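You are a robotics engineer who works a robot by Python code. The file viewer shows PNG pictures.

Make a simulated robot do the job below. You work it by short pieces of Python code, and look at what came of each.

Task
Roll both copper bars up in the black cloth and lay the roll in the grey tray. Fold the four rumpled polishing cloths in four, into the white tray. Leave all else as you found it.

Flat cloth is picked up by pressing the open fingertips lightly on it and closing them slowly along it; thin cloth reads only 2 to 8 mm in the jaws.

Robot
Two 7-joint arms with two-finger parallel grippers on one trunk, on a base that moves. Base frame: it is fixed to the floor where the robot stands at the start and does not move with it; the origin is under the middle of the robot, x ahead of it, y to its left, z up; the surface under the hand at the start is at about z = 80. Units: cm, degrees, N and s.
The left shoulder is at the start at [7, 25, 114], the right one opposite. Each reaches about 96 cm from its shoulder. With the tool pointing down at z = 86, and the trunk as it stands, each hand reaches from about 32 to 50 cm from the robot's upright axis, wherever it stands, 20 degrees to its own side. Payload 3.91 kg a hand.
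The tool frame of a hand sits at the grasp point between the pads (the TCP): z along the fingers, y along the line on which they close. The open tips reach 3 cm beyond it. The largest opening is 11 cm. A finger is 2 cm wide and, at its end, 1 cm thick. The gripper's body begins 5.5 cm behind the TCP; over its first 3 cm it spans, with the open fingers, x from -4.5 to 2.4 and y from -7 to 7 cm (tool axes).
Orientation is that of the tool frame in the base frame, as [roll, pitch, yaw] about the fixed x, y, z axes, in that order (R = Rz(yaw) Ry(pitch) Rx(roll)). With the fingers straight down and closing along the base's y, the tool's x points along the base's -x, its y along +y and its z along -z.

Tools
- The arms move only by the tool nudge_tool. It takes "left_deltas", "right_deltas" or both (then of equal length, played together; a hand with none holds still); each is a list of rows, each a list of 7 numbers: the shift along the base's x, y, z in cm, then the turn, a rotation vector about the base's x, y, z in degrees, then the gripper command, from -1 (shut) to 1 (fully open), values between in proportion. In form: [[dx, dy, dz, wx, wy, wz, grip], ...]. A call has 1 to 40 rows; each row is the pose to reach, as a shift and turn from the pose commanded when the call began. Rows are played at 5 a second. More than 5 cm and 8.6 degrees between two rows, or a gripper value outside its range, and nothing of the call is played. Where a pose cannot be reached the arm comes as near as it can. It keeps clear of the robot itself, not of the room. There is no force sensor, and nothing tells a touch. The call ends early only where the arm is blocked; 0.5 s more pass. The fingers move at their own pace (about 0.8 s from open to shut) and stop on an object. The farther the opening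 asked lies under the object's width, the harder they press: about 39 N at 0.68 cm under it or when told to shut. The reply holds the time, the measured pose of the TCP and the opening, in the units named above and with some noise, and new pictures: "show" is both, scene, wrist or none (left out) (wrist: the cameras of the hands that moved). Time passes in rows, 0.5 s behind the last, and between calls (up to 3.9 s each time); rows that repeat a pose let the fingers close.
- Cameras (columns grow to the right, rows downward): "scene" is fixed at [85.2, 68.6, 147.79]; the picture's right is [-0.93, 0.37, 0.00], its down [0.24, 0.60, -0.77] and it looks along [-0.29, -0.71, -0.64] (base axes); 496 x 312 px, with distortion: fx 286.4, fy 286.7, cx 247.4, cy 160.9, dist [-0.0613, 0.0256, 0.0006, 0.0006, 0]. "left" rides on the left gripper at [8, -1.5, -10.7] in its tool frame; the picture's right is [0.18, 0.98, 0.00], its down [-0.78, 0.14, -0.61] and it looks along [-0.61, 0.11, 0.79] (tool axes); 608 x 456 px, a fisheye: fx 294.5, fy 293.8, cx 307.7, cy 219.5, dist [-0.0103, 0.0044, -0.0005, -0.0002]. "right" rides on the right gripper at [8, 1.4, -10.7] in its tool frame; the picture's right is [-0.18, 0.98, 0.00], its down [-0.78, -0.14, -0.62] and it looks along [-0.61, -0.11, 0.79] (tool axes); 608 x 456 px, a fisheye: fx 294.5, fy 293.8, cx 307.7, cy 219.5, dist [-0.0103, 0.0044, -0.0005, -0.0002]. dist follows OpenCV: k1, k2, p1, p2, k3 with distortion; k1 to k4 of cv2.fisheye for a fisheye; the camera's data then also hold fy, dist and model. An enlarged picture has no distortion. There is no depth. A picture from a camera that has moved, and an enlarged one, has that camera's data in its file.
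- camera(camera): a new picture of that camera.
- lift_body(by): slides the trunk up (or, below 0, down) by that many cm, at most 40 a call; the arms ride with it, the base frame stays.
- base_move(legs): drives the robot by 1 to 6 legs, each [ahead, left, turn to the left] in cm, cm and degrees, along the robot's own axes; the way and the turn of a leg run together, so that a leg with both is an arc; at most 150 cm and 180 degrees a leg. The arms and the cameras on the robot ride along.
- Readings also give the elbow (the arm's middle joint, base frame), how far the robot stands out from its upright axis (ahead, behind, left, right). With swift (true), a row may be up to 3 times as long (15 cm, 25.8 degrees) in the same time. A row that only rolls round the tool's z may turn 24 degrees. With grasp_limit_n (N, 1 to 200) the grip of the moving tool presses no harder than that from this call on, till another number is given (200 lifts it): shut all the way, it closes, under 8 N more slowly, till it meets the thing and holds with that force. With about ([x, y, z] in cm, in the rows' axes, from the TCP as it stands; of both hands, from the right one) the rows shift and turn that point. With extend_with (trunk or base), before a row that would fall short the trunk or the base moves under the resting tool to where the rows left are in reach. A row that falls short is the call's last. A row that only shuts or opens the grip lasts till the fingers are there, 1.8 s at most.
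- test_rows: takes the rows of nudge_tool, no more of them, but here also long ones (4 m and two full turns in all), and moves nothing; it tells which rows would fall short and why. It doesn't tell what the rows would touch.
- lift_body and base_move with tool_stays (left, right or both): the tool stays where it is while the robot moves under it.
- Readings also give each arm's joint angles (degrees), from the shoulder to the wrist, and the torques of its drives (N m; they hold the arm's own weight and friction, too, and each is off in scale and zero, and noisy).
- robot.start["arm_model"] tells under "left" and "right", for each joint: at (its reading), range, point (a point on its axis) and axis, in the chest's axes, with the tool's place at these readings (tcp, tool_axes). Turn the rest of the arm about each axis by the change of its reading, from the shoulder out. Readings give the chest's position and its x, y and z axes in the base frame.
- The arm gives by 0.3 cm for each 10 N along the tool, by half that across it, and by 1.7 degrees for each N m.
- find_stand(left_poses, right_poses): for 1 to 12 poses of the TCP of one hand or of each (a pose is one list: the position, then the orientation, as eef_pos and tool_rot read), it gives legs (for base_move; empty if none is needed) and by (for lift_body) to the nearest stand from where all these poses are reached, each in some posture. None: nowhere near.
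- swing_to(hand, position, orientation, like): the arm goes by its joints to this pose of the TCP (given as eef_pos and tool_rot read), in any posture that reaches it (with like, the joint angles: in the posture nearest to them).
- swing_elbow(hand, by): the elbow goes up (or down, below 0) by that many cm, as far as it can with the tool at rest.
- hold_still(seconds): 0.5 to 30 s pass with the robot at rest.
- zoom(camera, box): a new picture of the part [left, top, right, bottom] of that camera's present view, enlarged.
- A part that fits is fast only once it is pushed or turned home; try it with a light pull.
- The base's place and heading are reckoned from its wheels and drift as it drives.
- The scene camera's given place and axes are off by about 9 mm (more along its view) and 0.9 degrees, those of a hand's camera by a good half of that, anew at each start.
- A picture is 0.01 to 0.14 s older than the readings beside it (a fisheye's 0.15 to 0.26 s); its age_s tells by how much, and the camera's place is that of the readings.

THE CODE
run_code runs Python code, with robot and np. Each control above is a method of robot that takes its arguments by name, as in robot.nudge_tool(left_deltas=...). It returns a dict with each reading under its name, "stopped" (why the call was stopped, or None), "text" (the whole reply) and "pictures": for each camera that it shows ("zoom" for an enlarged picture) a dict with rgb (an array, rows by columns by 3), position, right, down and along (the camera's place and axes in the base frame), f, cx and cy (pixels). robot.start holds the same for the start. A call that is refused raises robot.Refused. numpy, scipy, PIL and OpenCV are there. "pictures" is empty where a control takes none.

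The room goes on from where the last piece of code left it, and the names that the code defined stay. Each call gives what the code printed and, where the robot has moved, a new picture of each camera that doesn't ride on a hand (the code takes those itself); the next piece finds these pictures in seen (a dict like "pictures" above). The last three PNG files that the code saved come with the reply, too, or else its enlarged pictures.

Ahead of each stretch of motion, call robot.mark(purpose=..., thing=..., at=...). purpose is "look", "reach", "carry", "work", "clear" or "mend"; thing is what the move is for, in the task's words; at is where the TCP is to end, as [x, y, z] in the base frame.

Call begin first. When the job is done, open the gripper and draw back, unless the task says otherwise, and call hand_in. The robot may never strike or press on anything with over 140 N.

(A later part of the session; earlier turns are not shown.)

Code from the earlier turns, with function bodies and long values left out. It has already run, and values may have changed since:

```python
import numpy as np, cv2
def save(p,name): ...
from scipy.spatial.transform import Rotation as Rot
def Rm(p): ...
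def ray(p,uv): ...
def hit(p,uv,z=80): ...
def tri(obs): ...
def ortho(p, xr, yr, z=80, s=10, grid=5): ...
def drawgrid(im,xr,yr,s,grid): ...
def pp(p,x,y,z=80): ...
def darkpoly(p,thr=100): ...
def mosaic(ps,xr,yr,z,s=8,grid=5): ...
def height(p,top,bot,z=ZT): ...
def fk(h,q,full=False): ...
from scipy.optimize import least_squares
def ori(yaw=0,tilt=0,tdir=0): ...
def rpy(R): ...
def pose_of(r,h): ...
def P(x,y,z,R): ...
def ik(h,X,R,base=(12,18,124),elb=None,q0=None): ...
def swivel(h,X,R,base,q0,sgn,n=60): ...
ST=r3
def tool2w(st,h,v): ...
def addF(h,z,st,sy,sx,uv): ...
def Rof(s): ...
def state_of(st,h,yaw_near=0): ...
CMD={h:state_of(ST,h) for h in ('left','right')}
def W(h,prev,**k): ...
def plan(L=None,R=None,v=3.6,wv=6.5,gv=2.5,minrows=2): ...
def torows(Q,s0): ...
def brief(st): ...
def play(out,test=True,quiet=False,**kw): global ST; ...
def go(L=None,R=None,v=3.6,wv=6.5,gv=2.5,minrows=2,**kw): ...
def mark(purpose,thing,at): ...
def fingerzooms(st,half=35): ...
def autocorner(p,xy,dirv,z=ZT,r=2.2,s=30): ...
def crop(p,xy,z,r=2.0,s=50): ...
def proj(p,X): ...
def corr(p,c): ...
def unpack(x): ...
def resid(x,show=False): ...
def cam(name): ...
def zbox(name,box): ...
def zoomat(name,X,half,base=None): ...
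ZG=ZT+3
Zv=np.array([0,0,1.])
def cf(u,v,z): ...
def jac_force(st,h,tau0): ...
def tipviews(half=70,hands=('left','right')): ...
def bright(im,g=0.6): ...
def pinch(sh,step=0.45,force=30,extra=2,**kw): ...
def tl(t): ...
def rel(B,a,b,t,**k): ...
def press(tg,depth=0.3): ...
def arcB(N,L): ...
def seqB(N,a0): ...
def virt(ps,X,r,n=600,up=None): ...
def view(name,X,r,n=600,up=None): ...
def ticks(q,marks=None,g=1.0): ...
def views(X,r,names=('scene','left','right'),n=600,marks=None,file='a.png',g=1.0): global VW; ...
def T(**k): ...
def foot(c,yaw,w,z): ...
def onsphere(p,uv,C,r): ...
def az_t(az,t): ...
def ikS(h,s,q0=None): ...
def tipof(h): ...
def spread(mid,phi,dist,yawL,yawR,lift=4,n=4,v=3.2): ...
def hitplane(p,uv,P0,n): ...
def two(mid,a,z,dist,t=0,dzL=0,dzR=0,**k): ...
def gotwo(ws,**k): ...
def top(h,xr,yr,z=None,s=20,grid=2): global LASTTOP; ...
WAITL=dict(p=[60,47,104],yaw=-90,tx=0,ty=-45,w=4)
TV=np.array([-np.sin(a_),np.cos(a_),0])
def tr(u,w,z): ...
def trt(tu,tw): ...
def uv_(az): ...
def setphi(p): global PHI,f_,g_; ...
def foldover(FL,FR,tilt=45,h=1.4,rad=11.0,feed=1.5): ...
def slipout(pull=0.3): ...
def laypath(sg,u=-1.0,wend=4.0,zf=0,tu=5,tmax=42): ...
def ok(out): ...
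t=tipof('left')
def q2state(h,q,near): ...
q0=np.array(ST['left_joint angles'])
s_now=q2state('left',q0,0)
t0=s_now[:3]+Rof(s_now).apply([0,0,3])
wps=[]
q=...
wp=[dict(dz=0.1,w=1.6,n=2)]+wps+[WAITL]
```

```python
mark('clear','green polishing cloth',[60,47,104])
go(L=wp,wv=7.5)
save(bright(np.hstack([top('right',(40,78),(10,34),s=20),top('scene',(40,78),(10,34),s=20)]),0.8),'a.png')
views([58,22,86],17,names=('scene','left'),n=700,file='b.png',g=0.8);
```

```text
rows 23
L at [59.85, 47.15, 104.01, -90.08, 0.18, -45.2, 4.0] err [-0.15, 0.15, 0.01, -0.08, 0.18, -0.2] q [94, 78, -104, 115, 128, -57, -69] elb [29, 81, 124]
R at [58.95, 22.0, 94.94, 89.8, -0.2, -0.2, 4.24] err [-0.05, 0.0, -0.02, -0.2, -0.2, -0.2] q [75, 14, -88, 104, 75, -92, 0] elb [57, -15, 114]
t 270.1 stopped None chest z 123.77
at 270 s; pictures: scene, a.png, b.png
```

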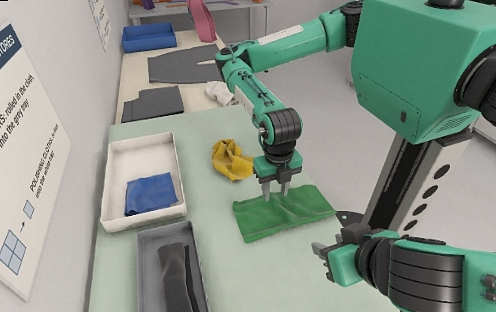

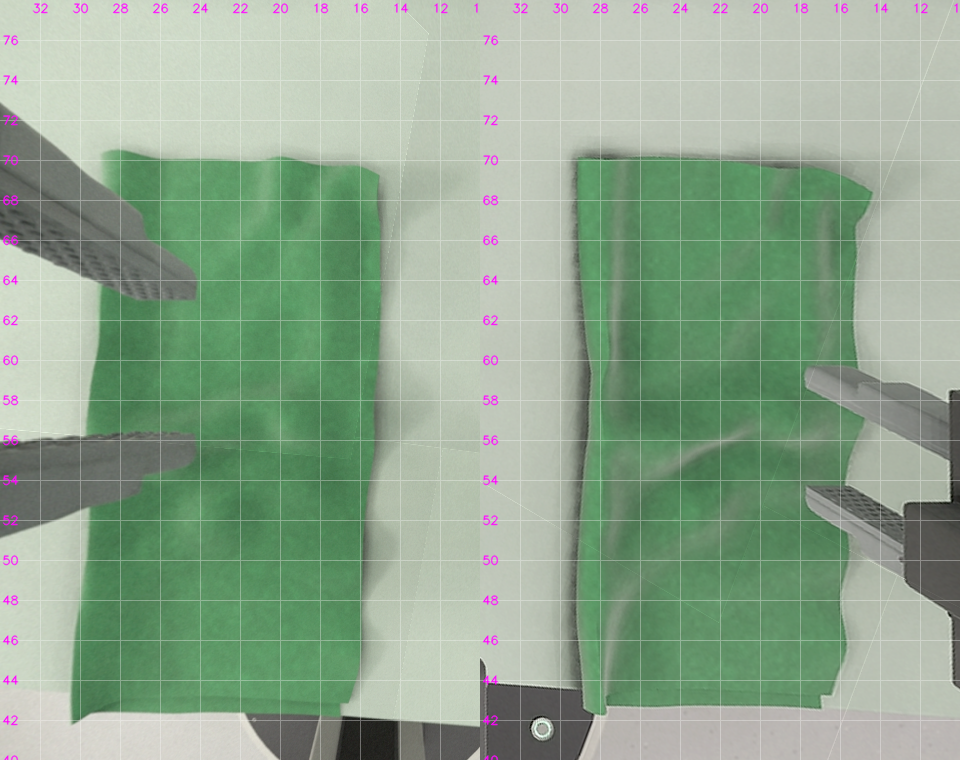

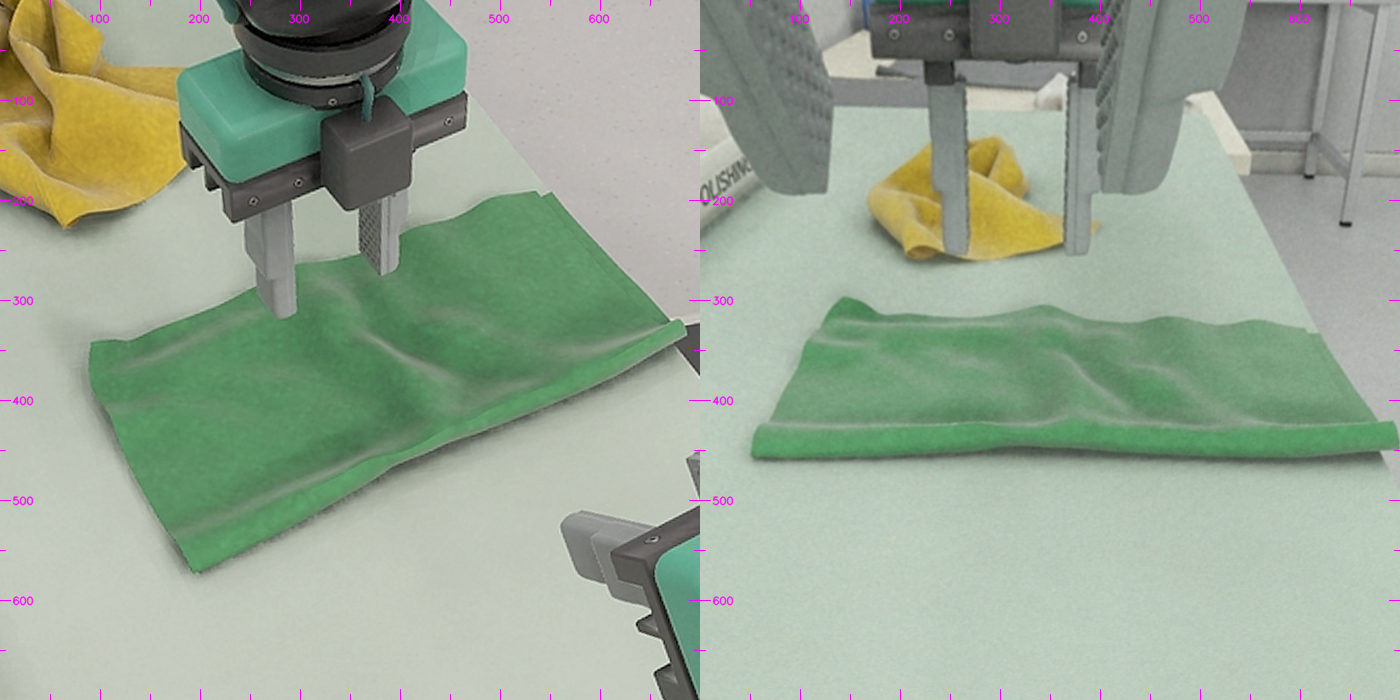

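```python
mark('mend','green polishing cloth',[56.4,22.4,ZG])
press({'right':dict(x=56.35,y=22.4,z=88.25,yaw=88,w=4.4)},depth=0.4)
pinch({'right':np.zeros(3)},step=0.4)
save(bright(np.hstack([top('right',(40,74),(10,34),s=22),top('scene',(40,74),(10,34),s=22)]),0.8),'a.png')
VW={'r':view('right',[56.4,17,86.5],5,600,up=[1,0,0]),'l':view('left',[56.4,25,86],9,600),'s':view('scene',[56.4,24,86],10,600)}
save(np.hstack([ticks(q,g=0.7) for q in VW.values()]),'b.png')
```

```text
contact z {'right': 88.27} give {'right': np.float64(0.42)} adjusted 0
rows 13
L at [59.83, 47.12, 104.06, -90.12, 0.06, -45.2, 4.0] err [-0.17, 0.12, 0.06, -0.12, 0.06, -0.2] q [94, 78, -104, 115, 128, -57, -69] elb [29, 81, 124]
R at [56.29, 22.46, 88.26, 88.0, 0.01, 0.3, 0.92] err [-0.06, 0.06, 0.41, -0.0, 0.01, 0.3] q [69, 13, -93, 104, 68, -88, 4] elb [55, -15, 109]
t 276.7 stopped None chest z 123.78
at 277 s; pictures: scene, a.png, b.png
```

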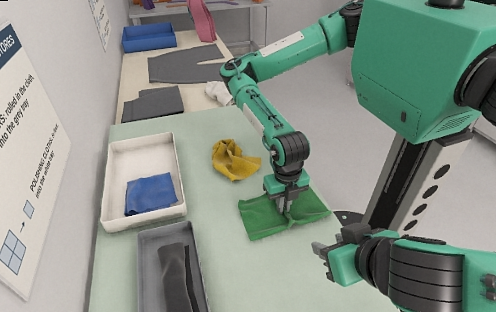

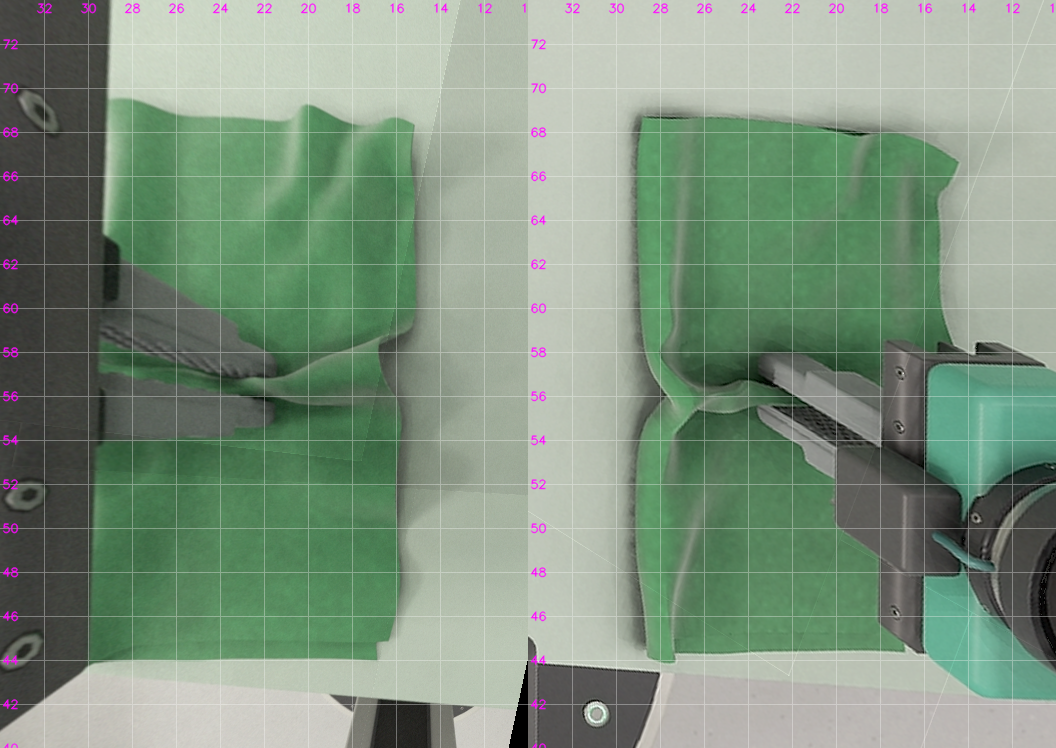

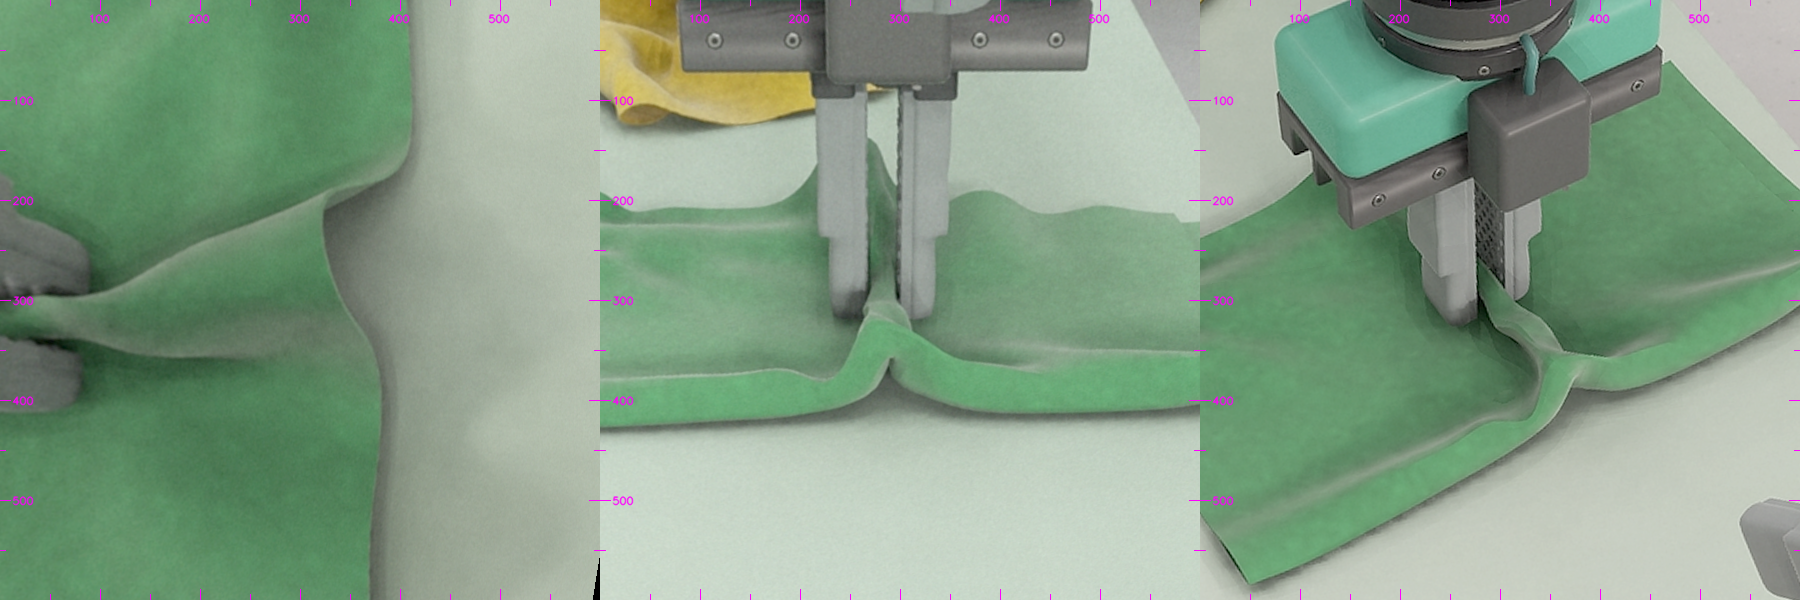

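```python
go(R=[dict(z=88.12,n=2)],test=False,grasp_limit_n=39)
VW={'r':view('right',[56.4,17,86.5],5,600,up=[1,0,0]),'l':view('left',[56.4,25,86],9,600)}
save(np.hstack([ticks(q,g=0.7) for q in VW.values()]),'b.png')
```

```text
rows 4
L at [59.85, 47.12, 104.06, -90.12, 0.06, -45.2, 4.0] err [-0.15, 0.12, 0.06, -0.12, 0.06, -0.2] q [94, 78, -104, 115, 128, -57, -69] elb [29, 81, 124]
R at [56.31, 22.43, 88.28, 88.1, -0.09, 0.3, 0.52] err [-0.04, 0.03, 0.16, 0.1, -0.09, 0.3] q [69, 13, -92, 105, 68, -88, 4] elb [56, -15, 109]
t 277.6 stopped None chest z 123.77
at 278 s; pictures: scene, b.png
```

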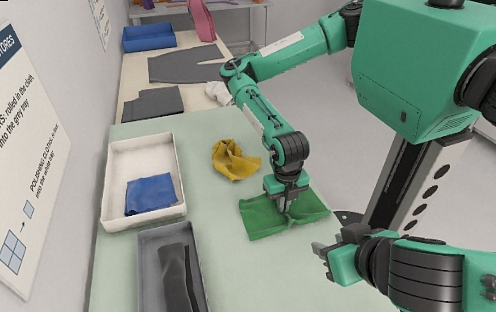

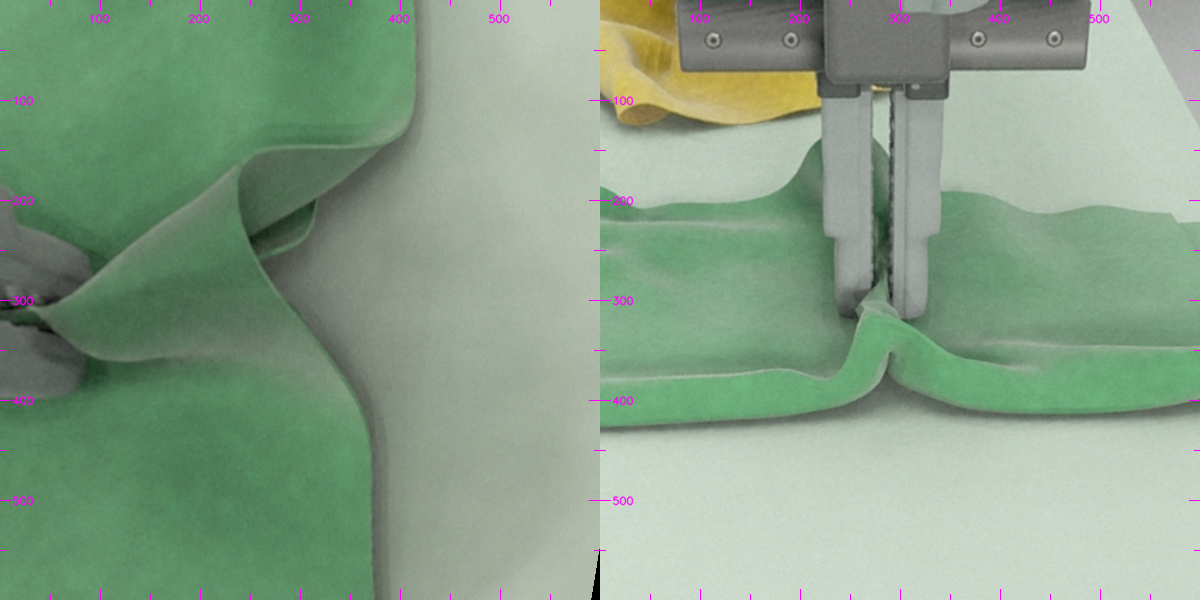

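```python
mark('work','green polishing cloth',[58,22,ZG+19])
go(R=[dict(z=ZG+5,v=1.8),dict(z=ZG+11),dict(p=[58,22,ZG+19],yaw=60,v=2.4)],v=2.4,quiet=True)
t=tipof('right'); print(ST['right_gripper_width'])
robot.hold_still(seconds=0.5)
VW={'r':view('right',t-Zv*6+uv_(-120)*3,9,600,up=[1,0,0]),'s':view('scene',t-Zv*6,12,600),'l':view('left',t-Zv*6,11,600)}
save(np.hstack([ticks(q,g=0.7) for q in VW.values()]),'a.png')
```

```text
0.28
at 282 s; pictures: scene, a.png
```

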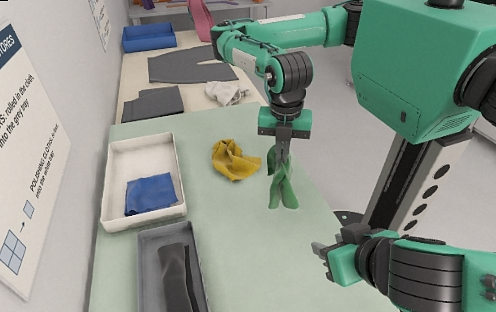

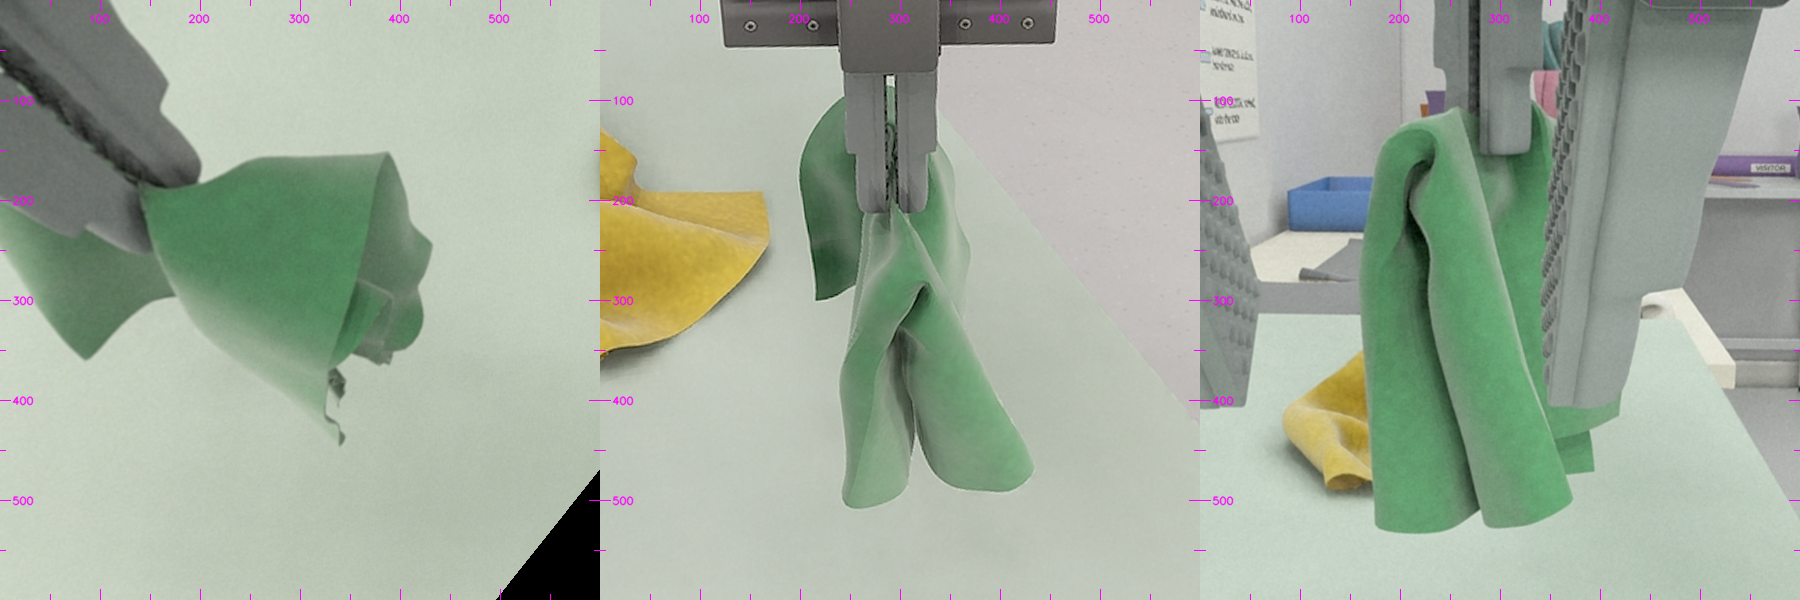

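```python
mark('carry','green polishing cloth',tr(-1,-3.6,89.6))
wp=[dict(tip=[70,2,106],yaw=22),dict(tip=tr(-10,-18,105),yaw=-4,**trt(3,-3)),dict(tip=tr(-3,-23,103.8),**trt(5,-8),v=2.2)]+laypath(-1,wend=3.4)
go(R=wp,v=3.2)
VW={'r':view('right',tr(-1,-8,86),12,700,up=[1,0,0]),'s':view('scene',tr(-1,-8,86),13,700)}
save(np.hstack([ticks(q,g=0.9) for q in VW.values()]),'a.png')
```

```text
rows 36
L at [59.86, 47.11, 104.06, -90.12, 0.06, -45.1, 4.0] err [-0.14, 0.11, 0.06, -0.12, 0.06, -0.1] q [94, 78, -104, 115, 128, -57, -69] elb [29, 81, 124]
R at [90.27, -5.02, 89.54, -4.11, 2.13, -42.26, 0.28] err [0.0, -0.01, -0.08, -0.11, 0.07, -0.01] q [77, 5, -98, 34, 53, -95, 39] elb [58, -9, 114]
t 289.4 stopped None chest z 123.86
at 289 s; pictures: scene, a.png
```

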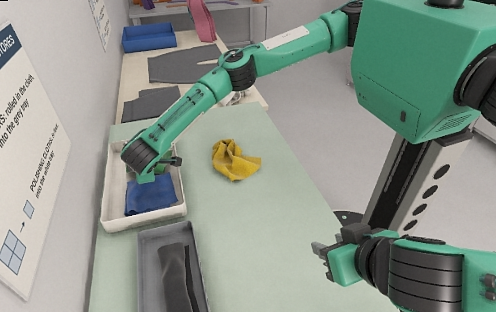

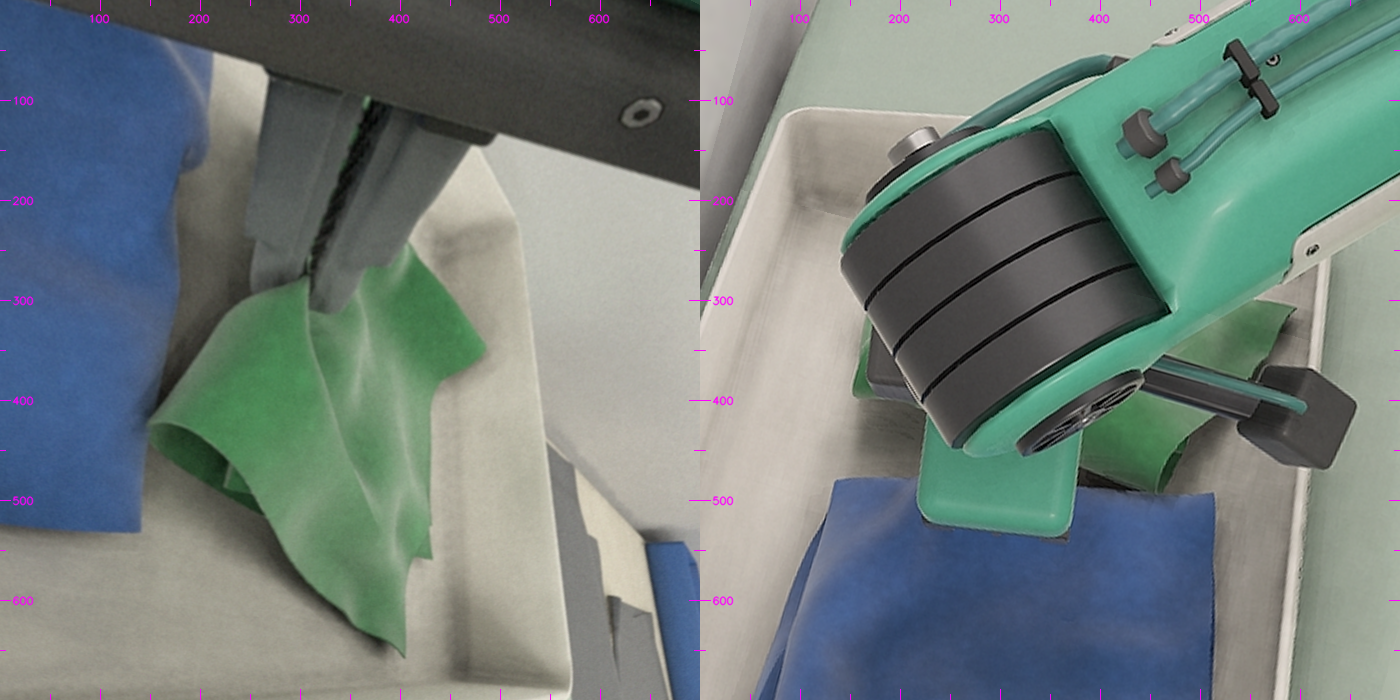

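```python
mark('clear','green polishing cloth',[86,-10,101])
t=tipof('right')
go(R=[dict(tip=t+0.2*TV-0.2*Zv,w=1.7,n=2),dict(tip=t+2.4*TV+1.2*Zv,v=1.2),dict(tip=t+3.5*TV+5.5*Zv,**trt(5,-28),v=2),dict(p=[88,-7,102],tx=3,ty=-5,w=3.2)],quiet=True)
save(np.hstack([top('right',(76,106),(-26,4),z=85.8,s=24),top('scene',(76,106),(-26,4),z=85.8,s=24)]),'a.png')
views(tr(-1,-8,86),12,names=('scene','left'),n=700,file='b.png',g=0.85);
```

```text
at 292 s; pictures: scene, a.png, b.png
```

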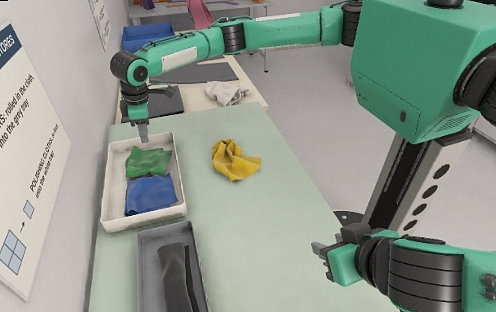

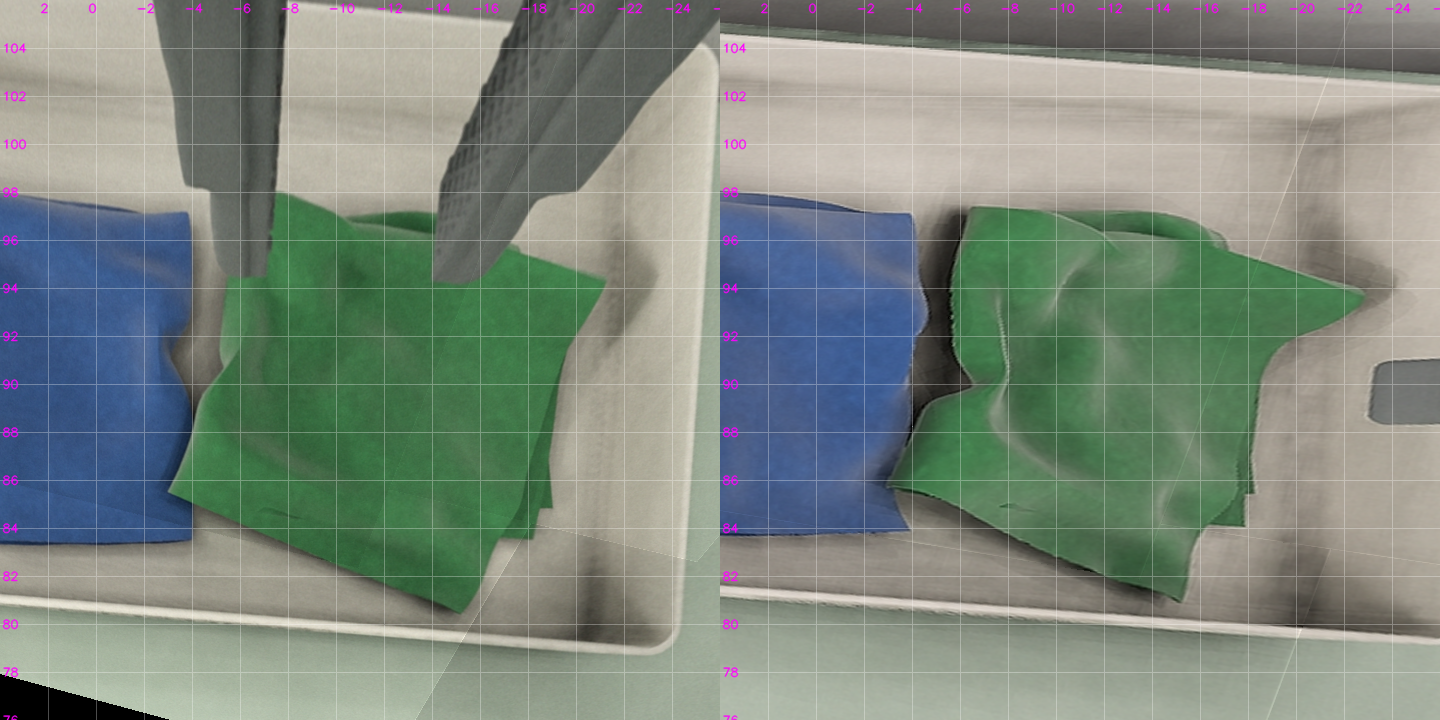

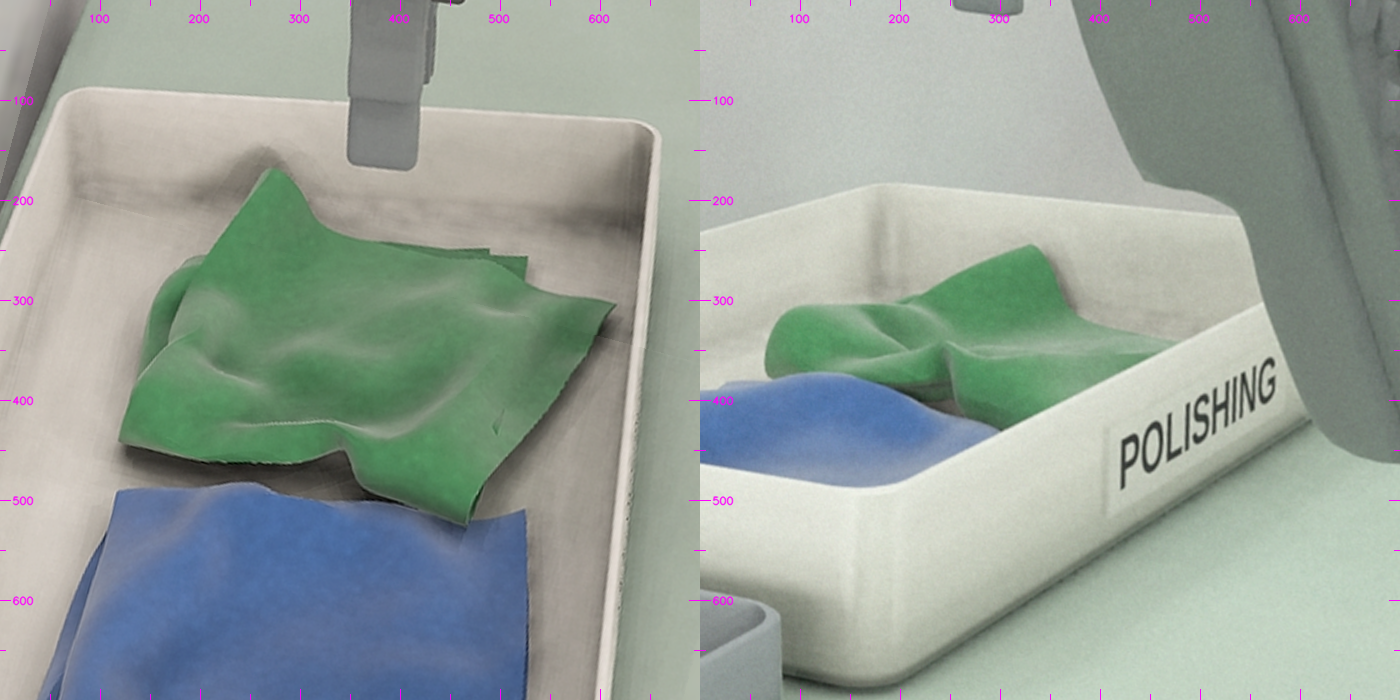

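```python
a=top('right',(78,104),(-26,18),z=86.2,s=20)
save(a if isinstance(a,np.ndarray) else a['rgb'],'a.png')
views([90,-8,86.5],16,names=('scene','right'),n=800,file='b.png')
views([61,-2,86],14,names=('scene','left'),n=800,file='c.png')
```

```text
at 292 s; pictures: a.png, b.png, c.png
```

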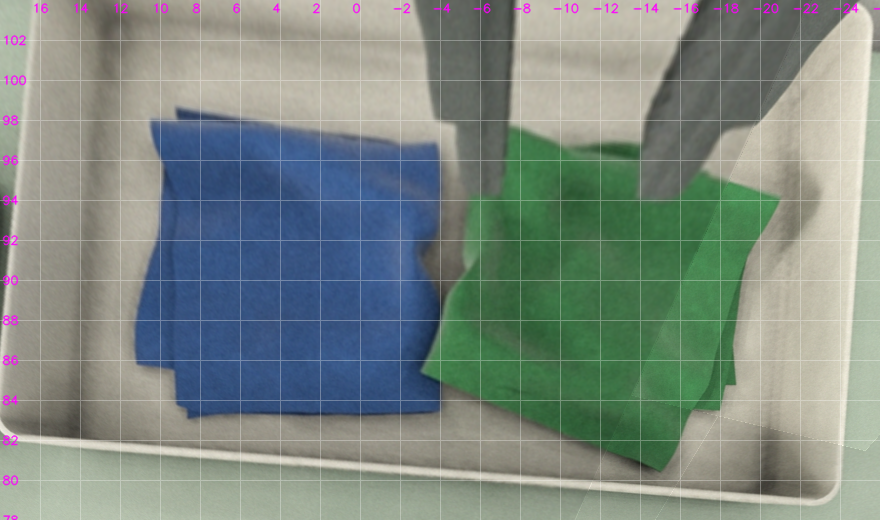

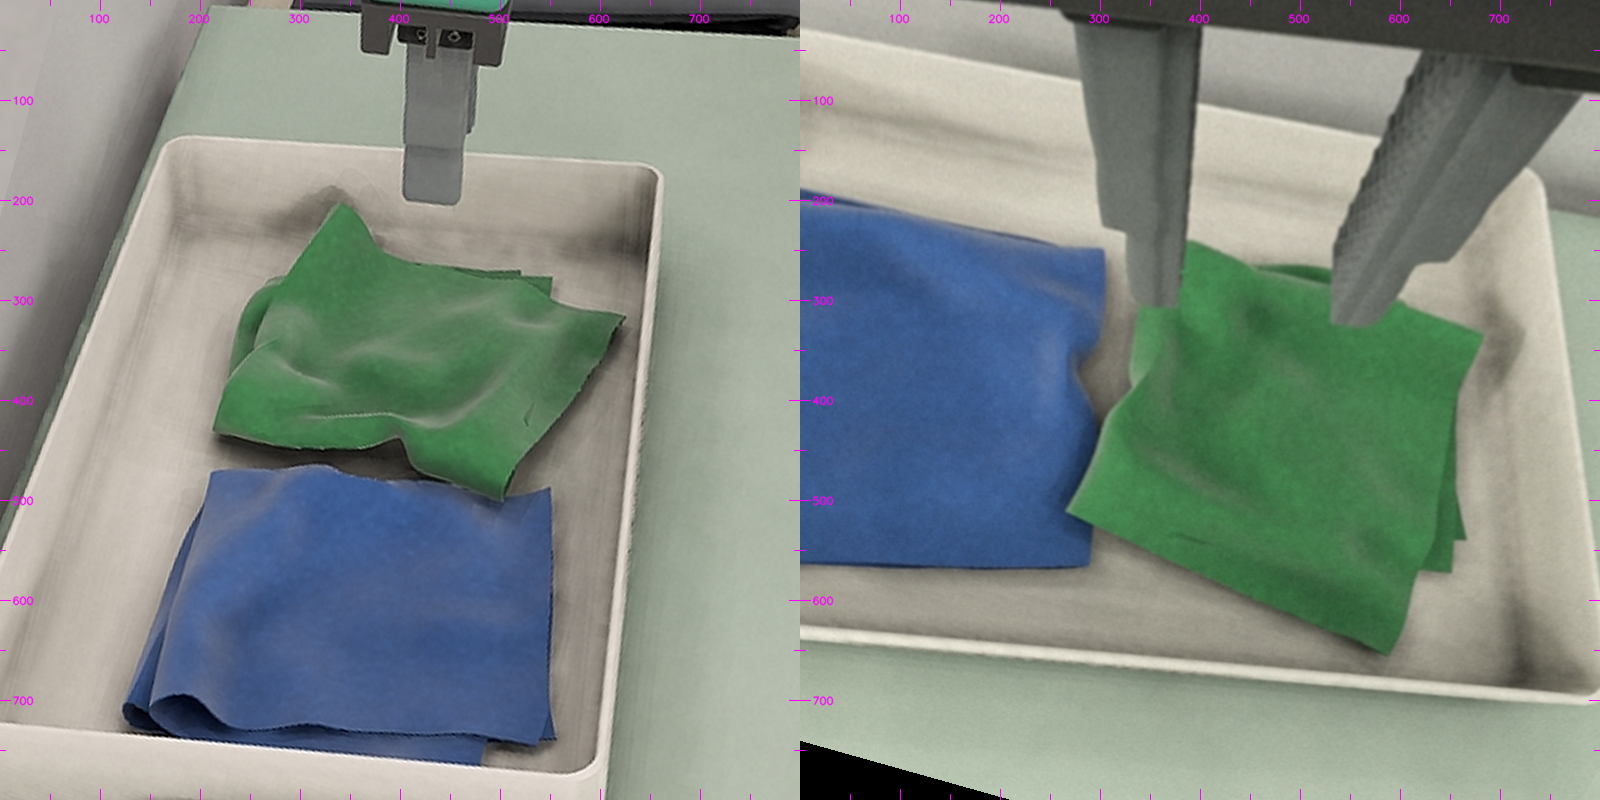

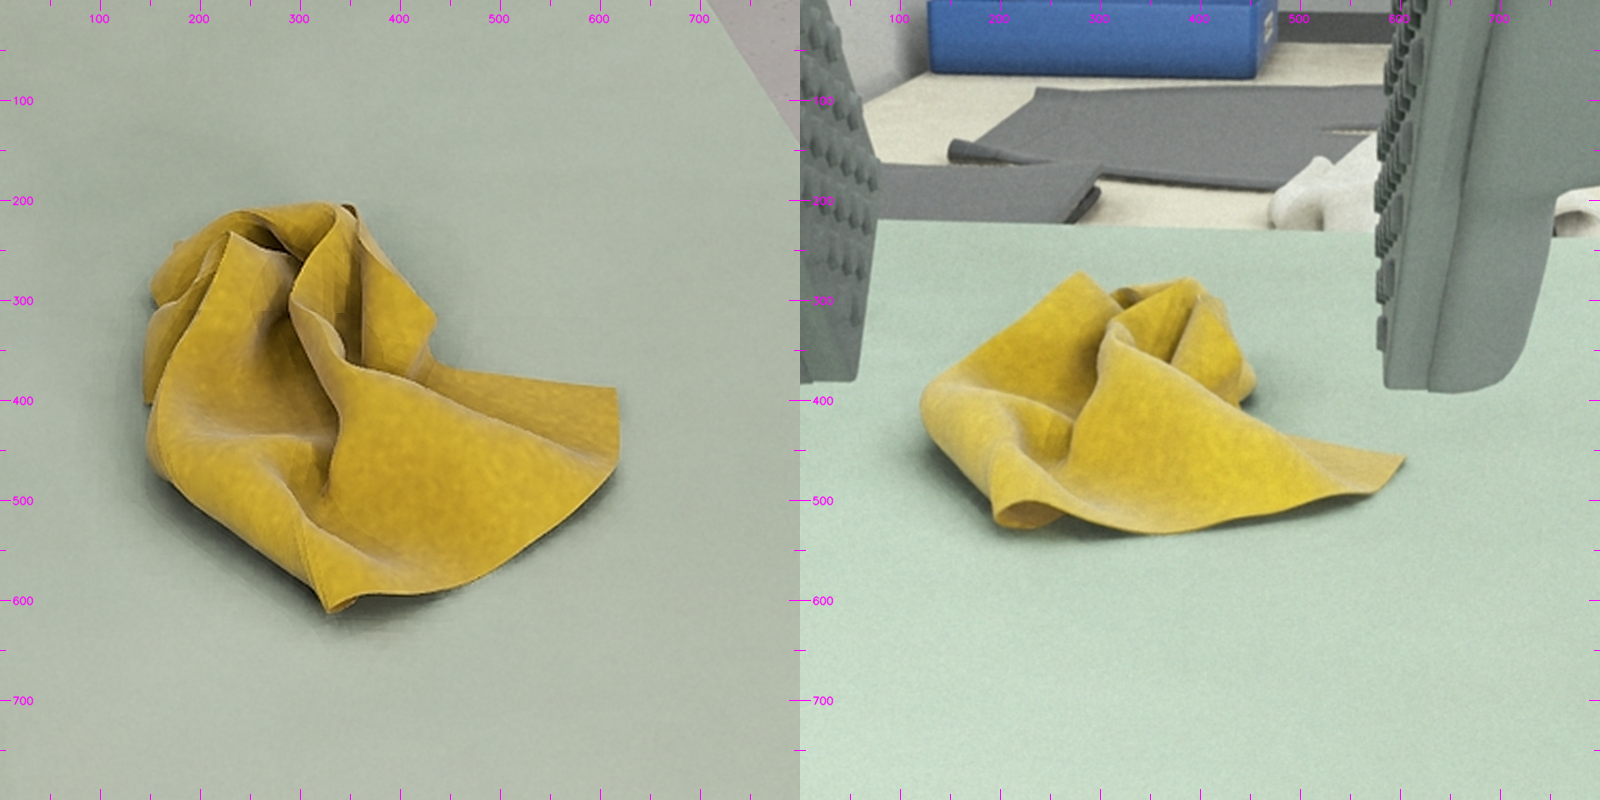

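```python
views([90,-12,86.5],11,names=('scene','right'),n=950,file='b.png',g=1.3)
print(VW['r']['position'], VW['s']['position'])
```

```text
[ 80.08065598  -4.13828923 111.90225754] [ 84.8535321   68.27425696 147.63282339]
at 292 s; pictures: b.png
```

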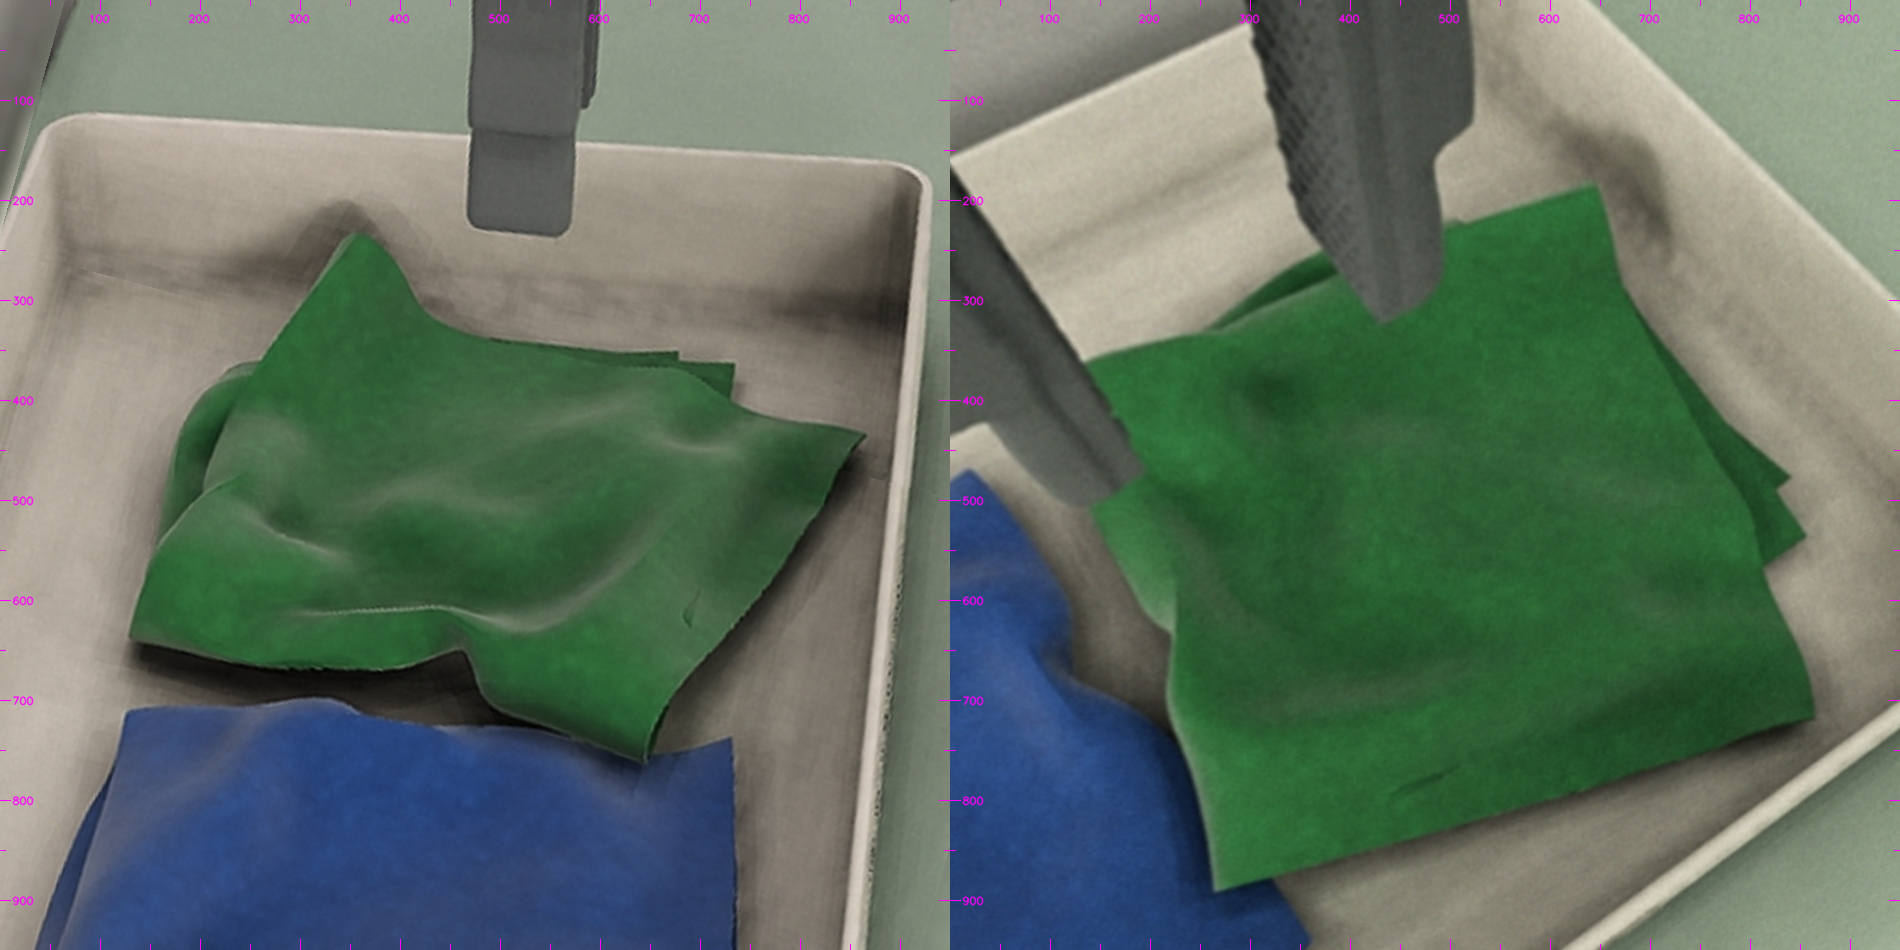

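```python
gA=T(s=(867,434),r=(865,717))   # top near corner
gB=T(s=(358,233),r=(646,184))   # top far corner
gC=T(s=(735,363),r=(856,537))   # lower 1
gD=T(s=(679,352),r=(840,477))   # lower 2
gE=T(s=(646,762),r=(264,890))   # fold near end
print(hit(VW['s'],(130,637),87.0),hit(VW['s'],(130,637),88.0), hit(VW['s'],(235,368),86.5),hit(VW['r'],(505,220),86.5))
print(np.linalg.norm(gA-gB),np.linalg.norm(gA-gE),np.linalg.norm(gC-gE),np.linalg.norm(gD-gE),np.linalg.norm(gA-gC),np.linalg.norm(gA-gD))
```

```text
[ 80.66 -15.29  85.65] miss [0.22 0.22]
[ 93.37 -20.16  87.57] miss [0.04 0.04]
[ 83.83 -18.54  85.19] miss [0.23 0.23]
[ 85.25 -19.74  84.6 ] miss [0.19 0.19]
[85.64 -3.   85.73] miss [0.09 0.09]
[97.12231615 -5.00909983 87.        ] [96.91997056 -3.80045816 88.        ] [ 96.00221261 -15.85560838  86.5       ] [ 95.28727544 -17.17951662  86.5       ]
13.748185989752047 13.264258983054406 15.656564115802572 16.785121161443037 4.5648460428770194 6.484579251851793
at 292 s; pictures: none, as the robot has not moved
```

```python
print(ST['right_joint angles'])
wp=[dict(p=[91,-15,100],yaw=40,tx=3,ty=-2,w=4),dict(p=[92.6,-19.0,96.5],yaw=80,tx=3,ty=0,w=4.2)]
print(ok(plan(R=wp)))
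print(ok(plan(R=wp+[dict(p=[93,-19.2,89]),dict(p=[98,-19.2,90],yaw=92)])))
```

```text
[81.8, 27.7, -78.0, 62.9, 73.9, -94.0, 37.6]
every row is in reach
right hand would fall short: row 18, 19 (row 18: the arm is stretched; short by 1.5 cm and 4.0 degrees; no clear posture reaches the last pose from here; it does with the base 10.0 cm ahead and 0.0 to the left; with extend_with the robot looks for a place from which the rows are in reach)
at 292 s; pictures: scene
```

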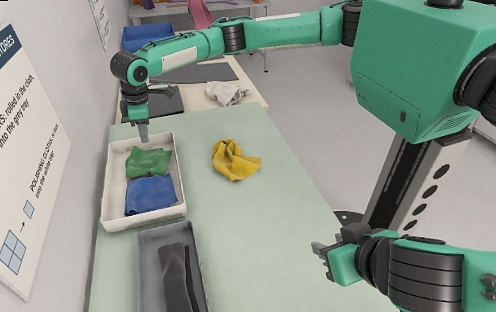

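```python
for tx0 in (0,3):
    print(ok(plan(R=wp+[dict(p=[93.2,-19.2,89],tx=tx0),dict(p=[95,-19.4,89],tx=tx0+5),dict(tip=[99,-19.4,87],yaw=92,tx=20)])))
mark('mend','green polishing cloth',[92.6,-19,96.5])
go(R=wp,wv=7.5)
views([92,-17,86.5],7,names=('scene','right'),n=900,file='b.png',g=1.3)
```

```text
every row is in reach
every row is in reach
rows 13
L at [59.87, 47.1, 104.06, -90.02, 0.14, -45.1, 4.0] err [-0.13, 0.1, 0.06, -0.02, 0.14, -0.1] q [94, 78, -104, 115, 128, -57, -69] elb [29, 81, 124]
R at [92.59, -19.04, 96.46, 79.89, 2.75, 0.02, 4.08] err [-0.01, -0.04, -0.04, -0.11, -0.25, 0.02] q [81, 28, -81, 40, 80, -84, -68] elb [55, -25, 118]
t 295.5 stopped None chest z 123.77
at 296 s; pictures: scene, b.png
```

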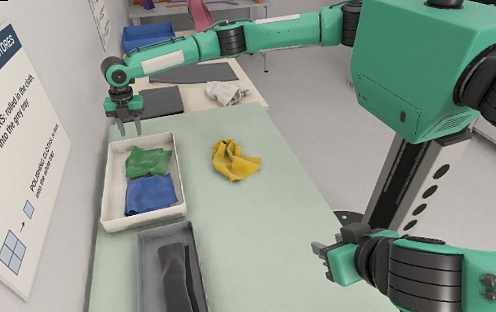

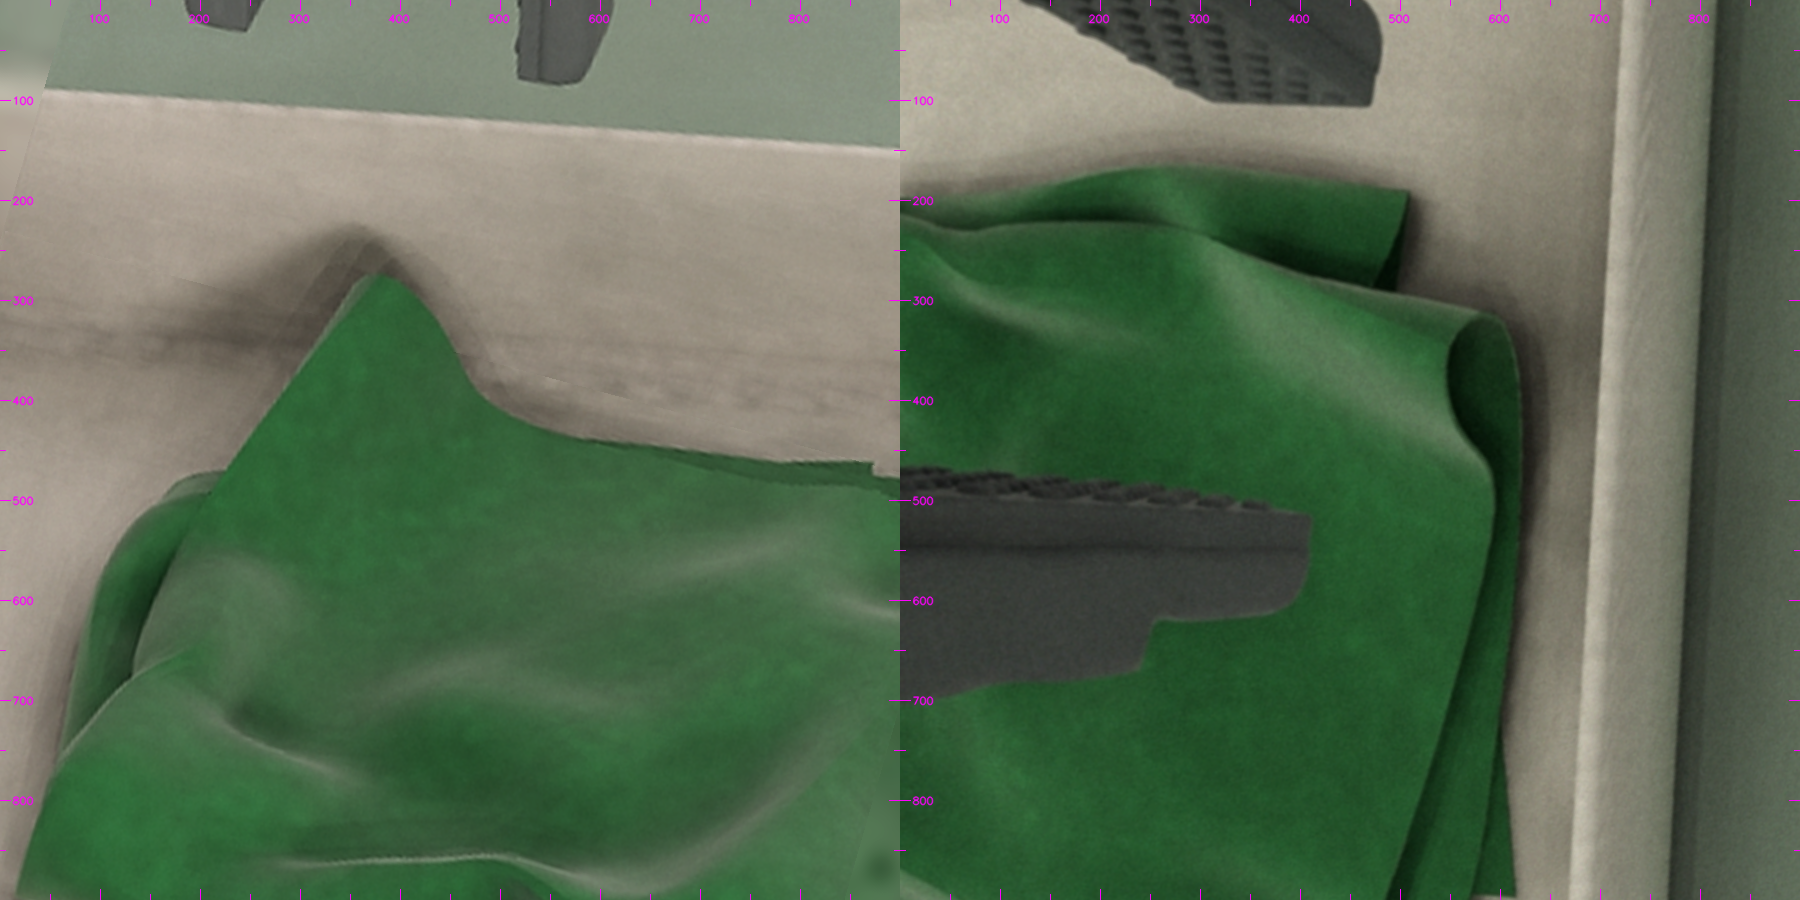

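```python
a=top('right',(78,100),(-24,0),z=85.9,s=40,grid=1)
save(bright(a,1.4),'a.png')
print(VW['r']['position'])
for uv,z in (((508,192),86.2),((508,192),85.7),((480,288),85.6),((590,313),87.3),((548,375),87.6),((595,480),86.2),((620,420),86.0),((718,100),89.9),((680,800),89.9)): print(uv,z,hit(VW['r'],uv,z).round(2))
```

```text
[ 89.17150727 -26.23811121 106.87071642]
(508, 192) 86.2 [ 96.11 -17.87  86.2 ]
(508, 192) 85.7 [ 96.28 -17.67  85.7 ]
(480, 288) 85.6 [ 94.76 -17.13  85.6 ]
(590, 313) 87.3 [ 93.77 -19.59  87.3 ]
(548, 375) 87.6 [ 92.85 -19.04  87.6 ]
(595, 480) 86.2 [ 91.46 -19.26  86.2 ]
(620, 420) 86.0 [ 92.38 -19.6   86.  ]
(718, 100) 89.9 [ 95.68 -22.16  89.9 ]
(680, 800) 89.9 [ 87.23 -21.51  89.9 ]
at 296 s; pictures: a.png
```

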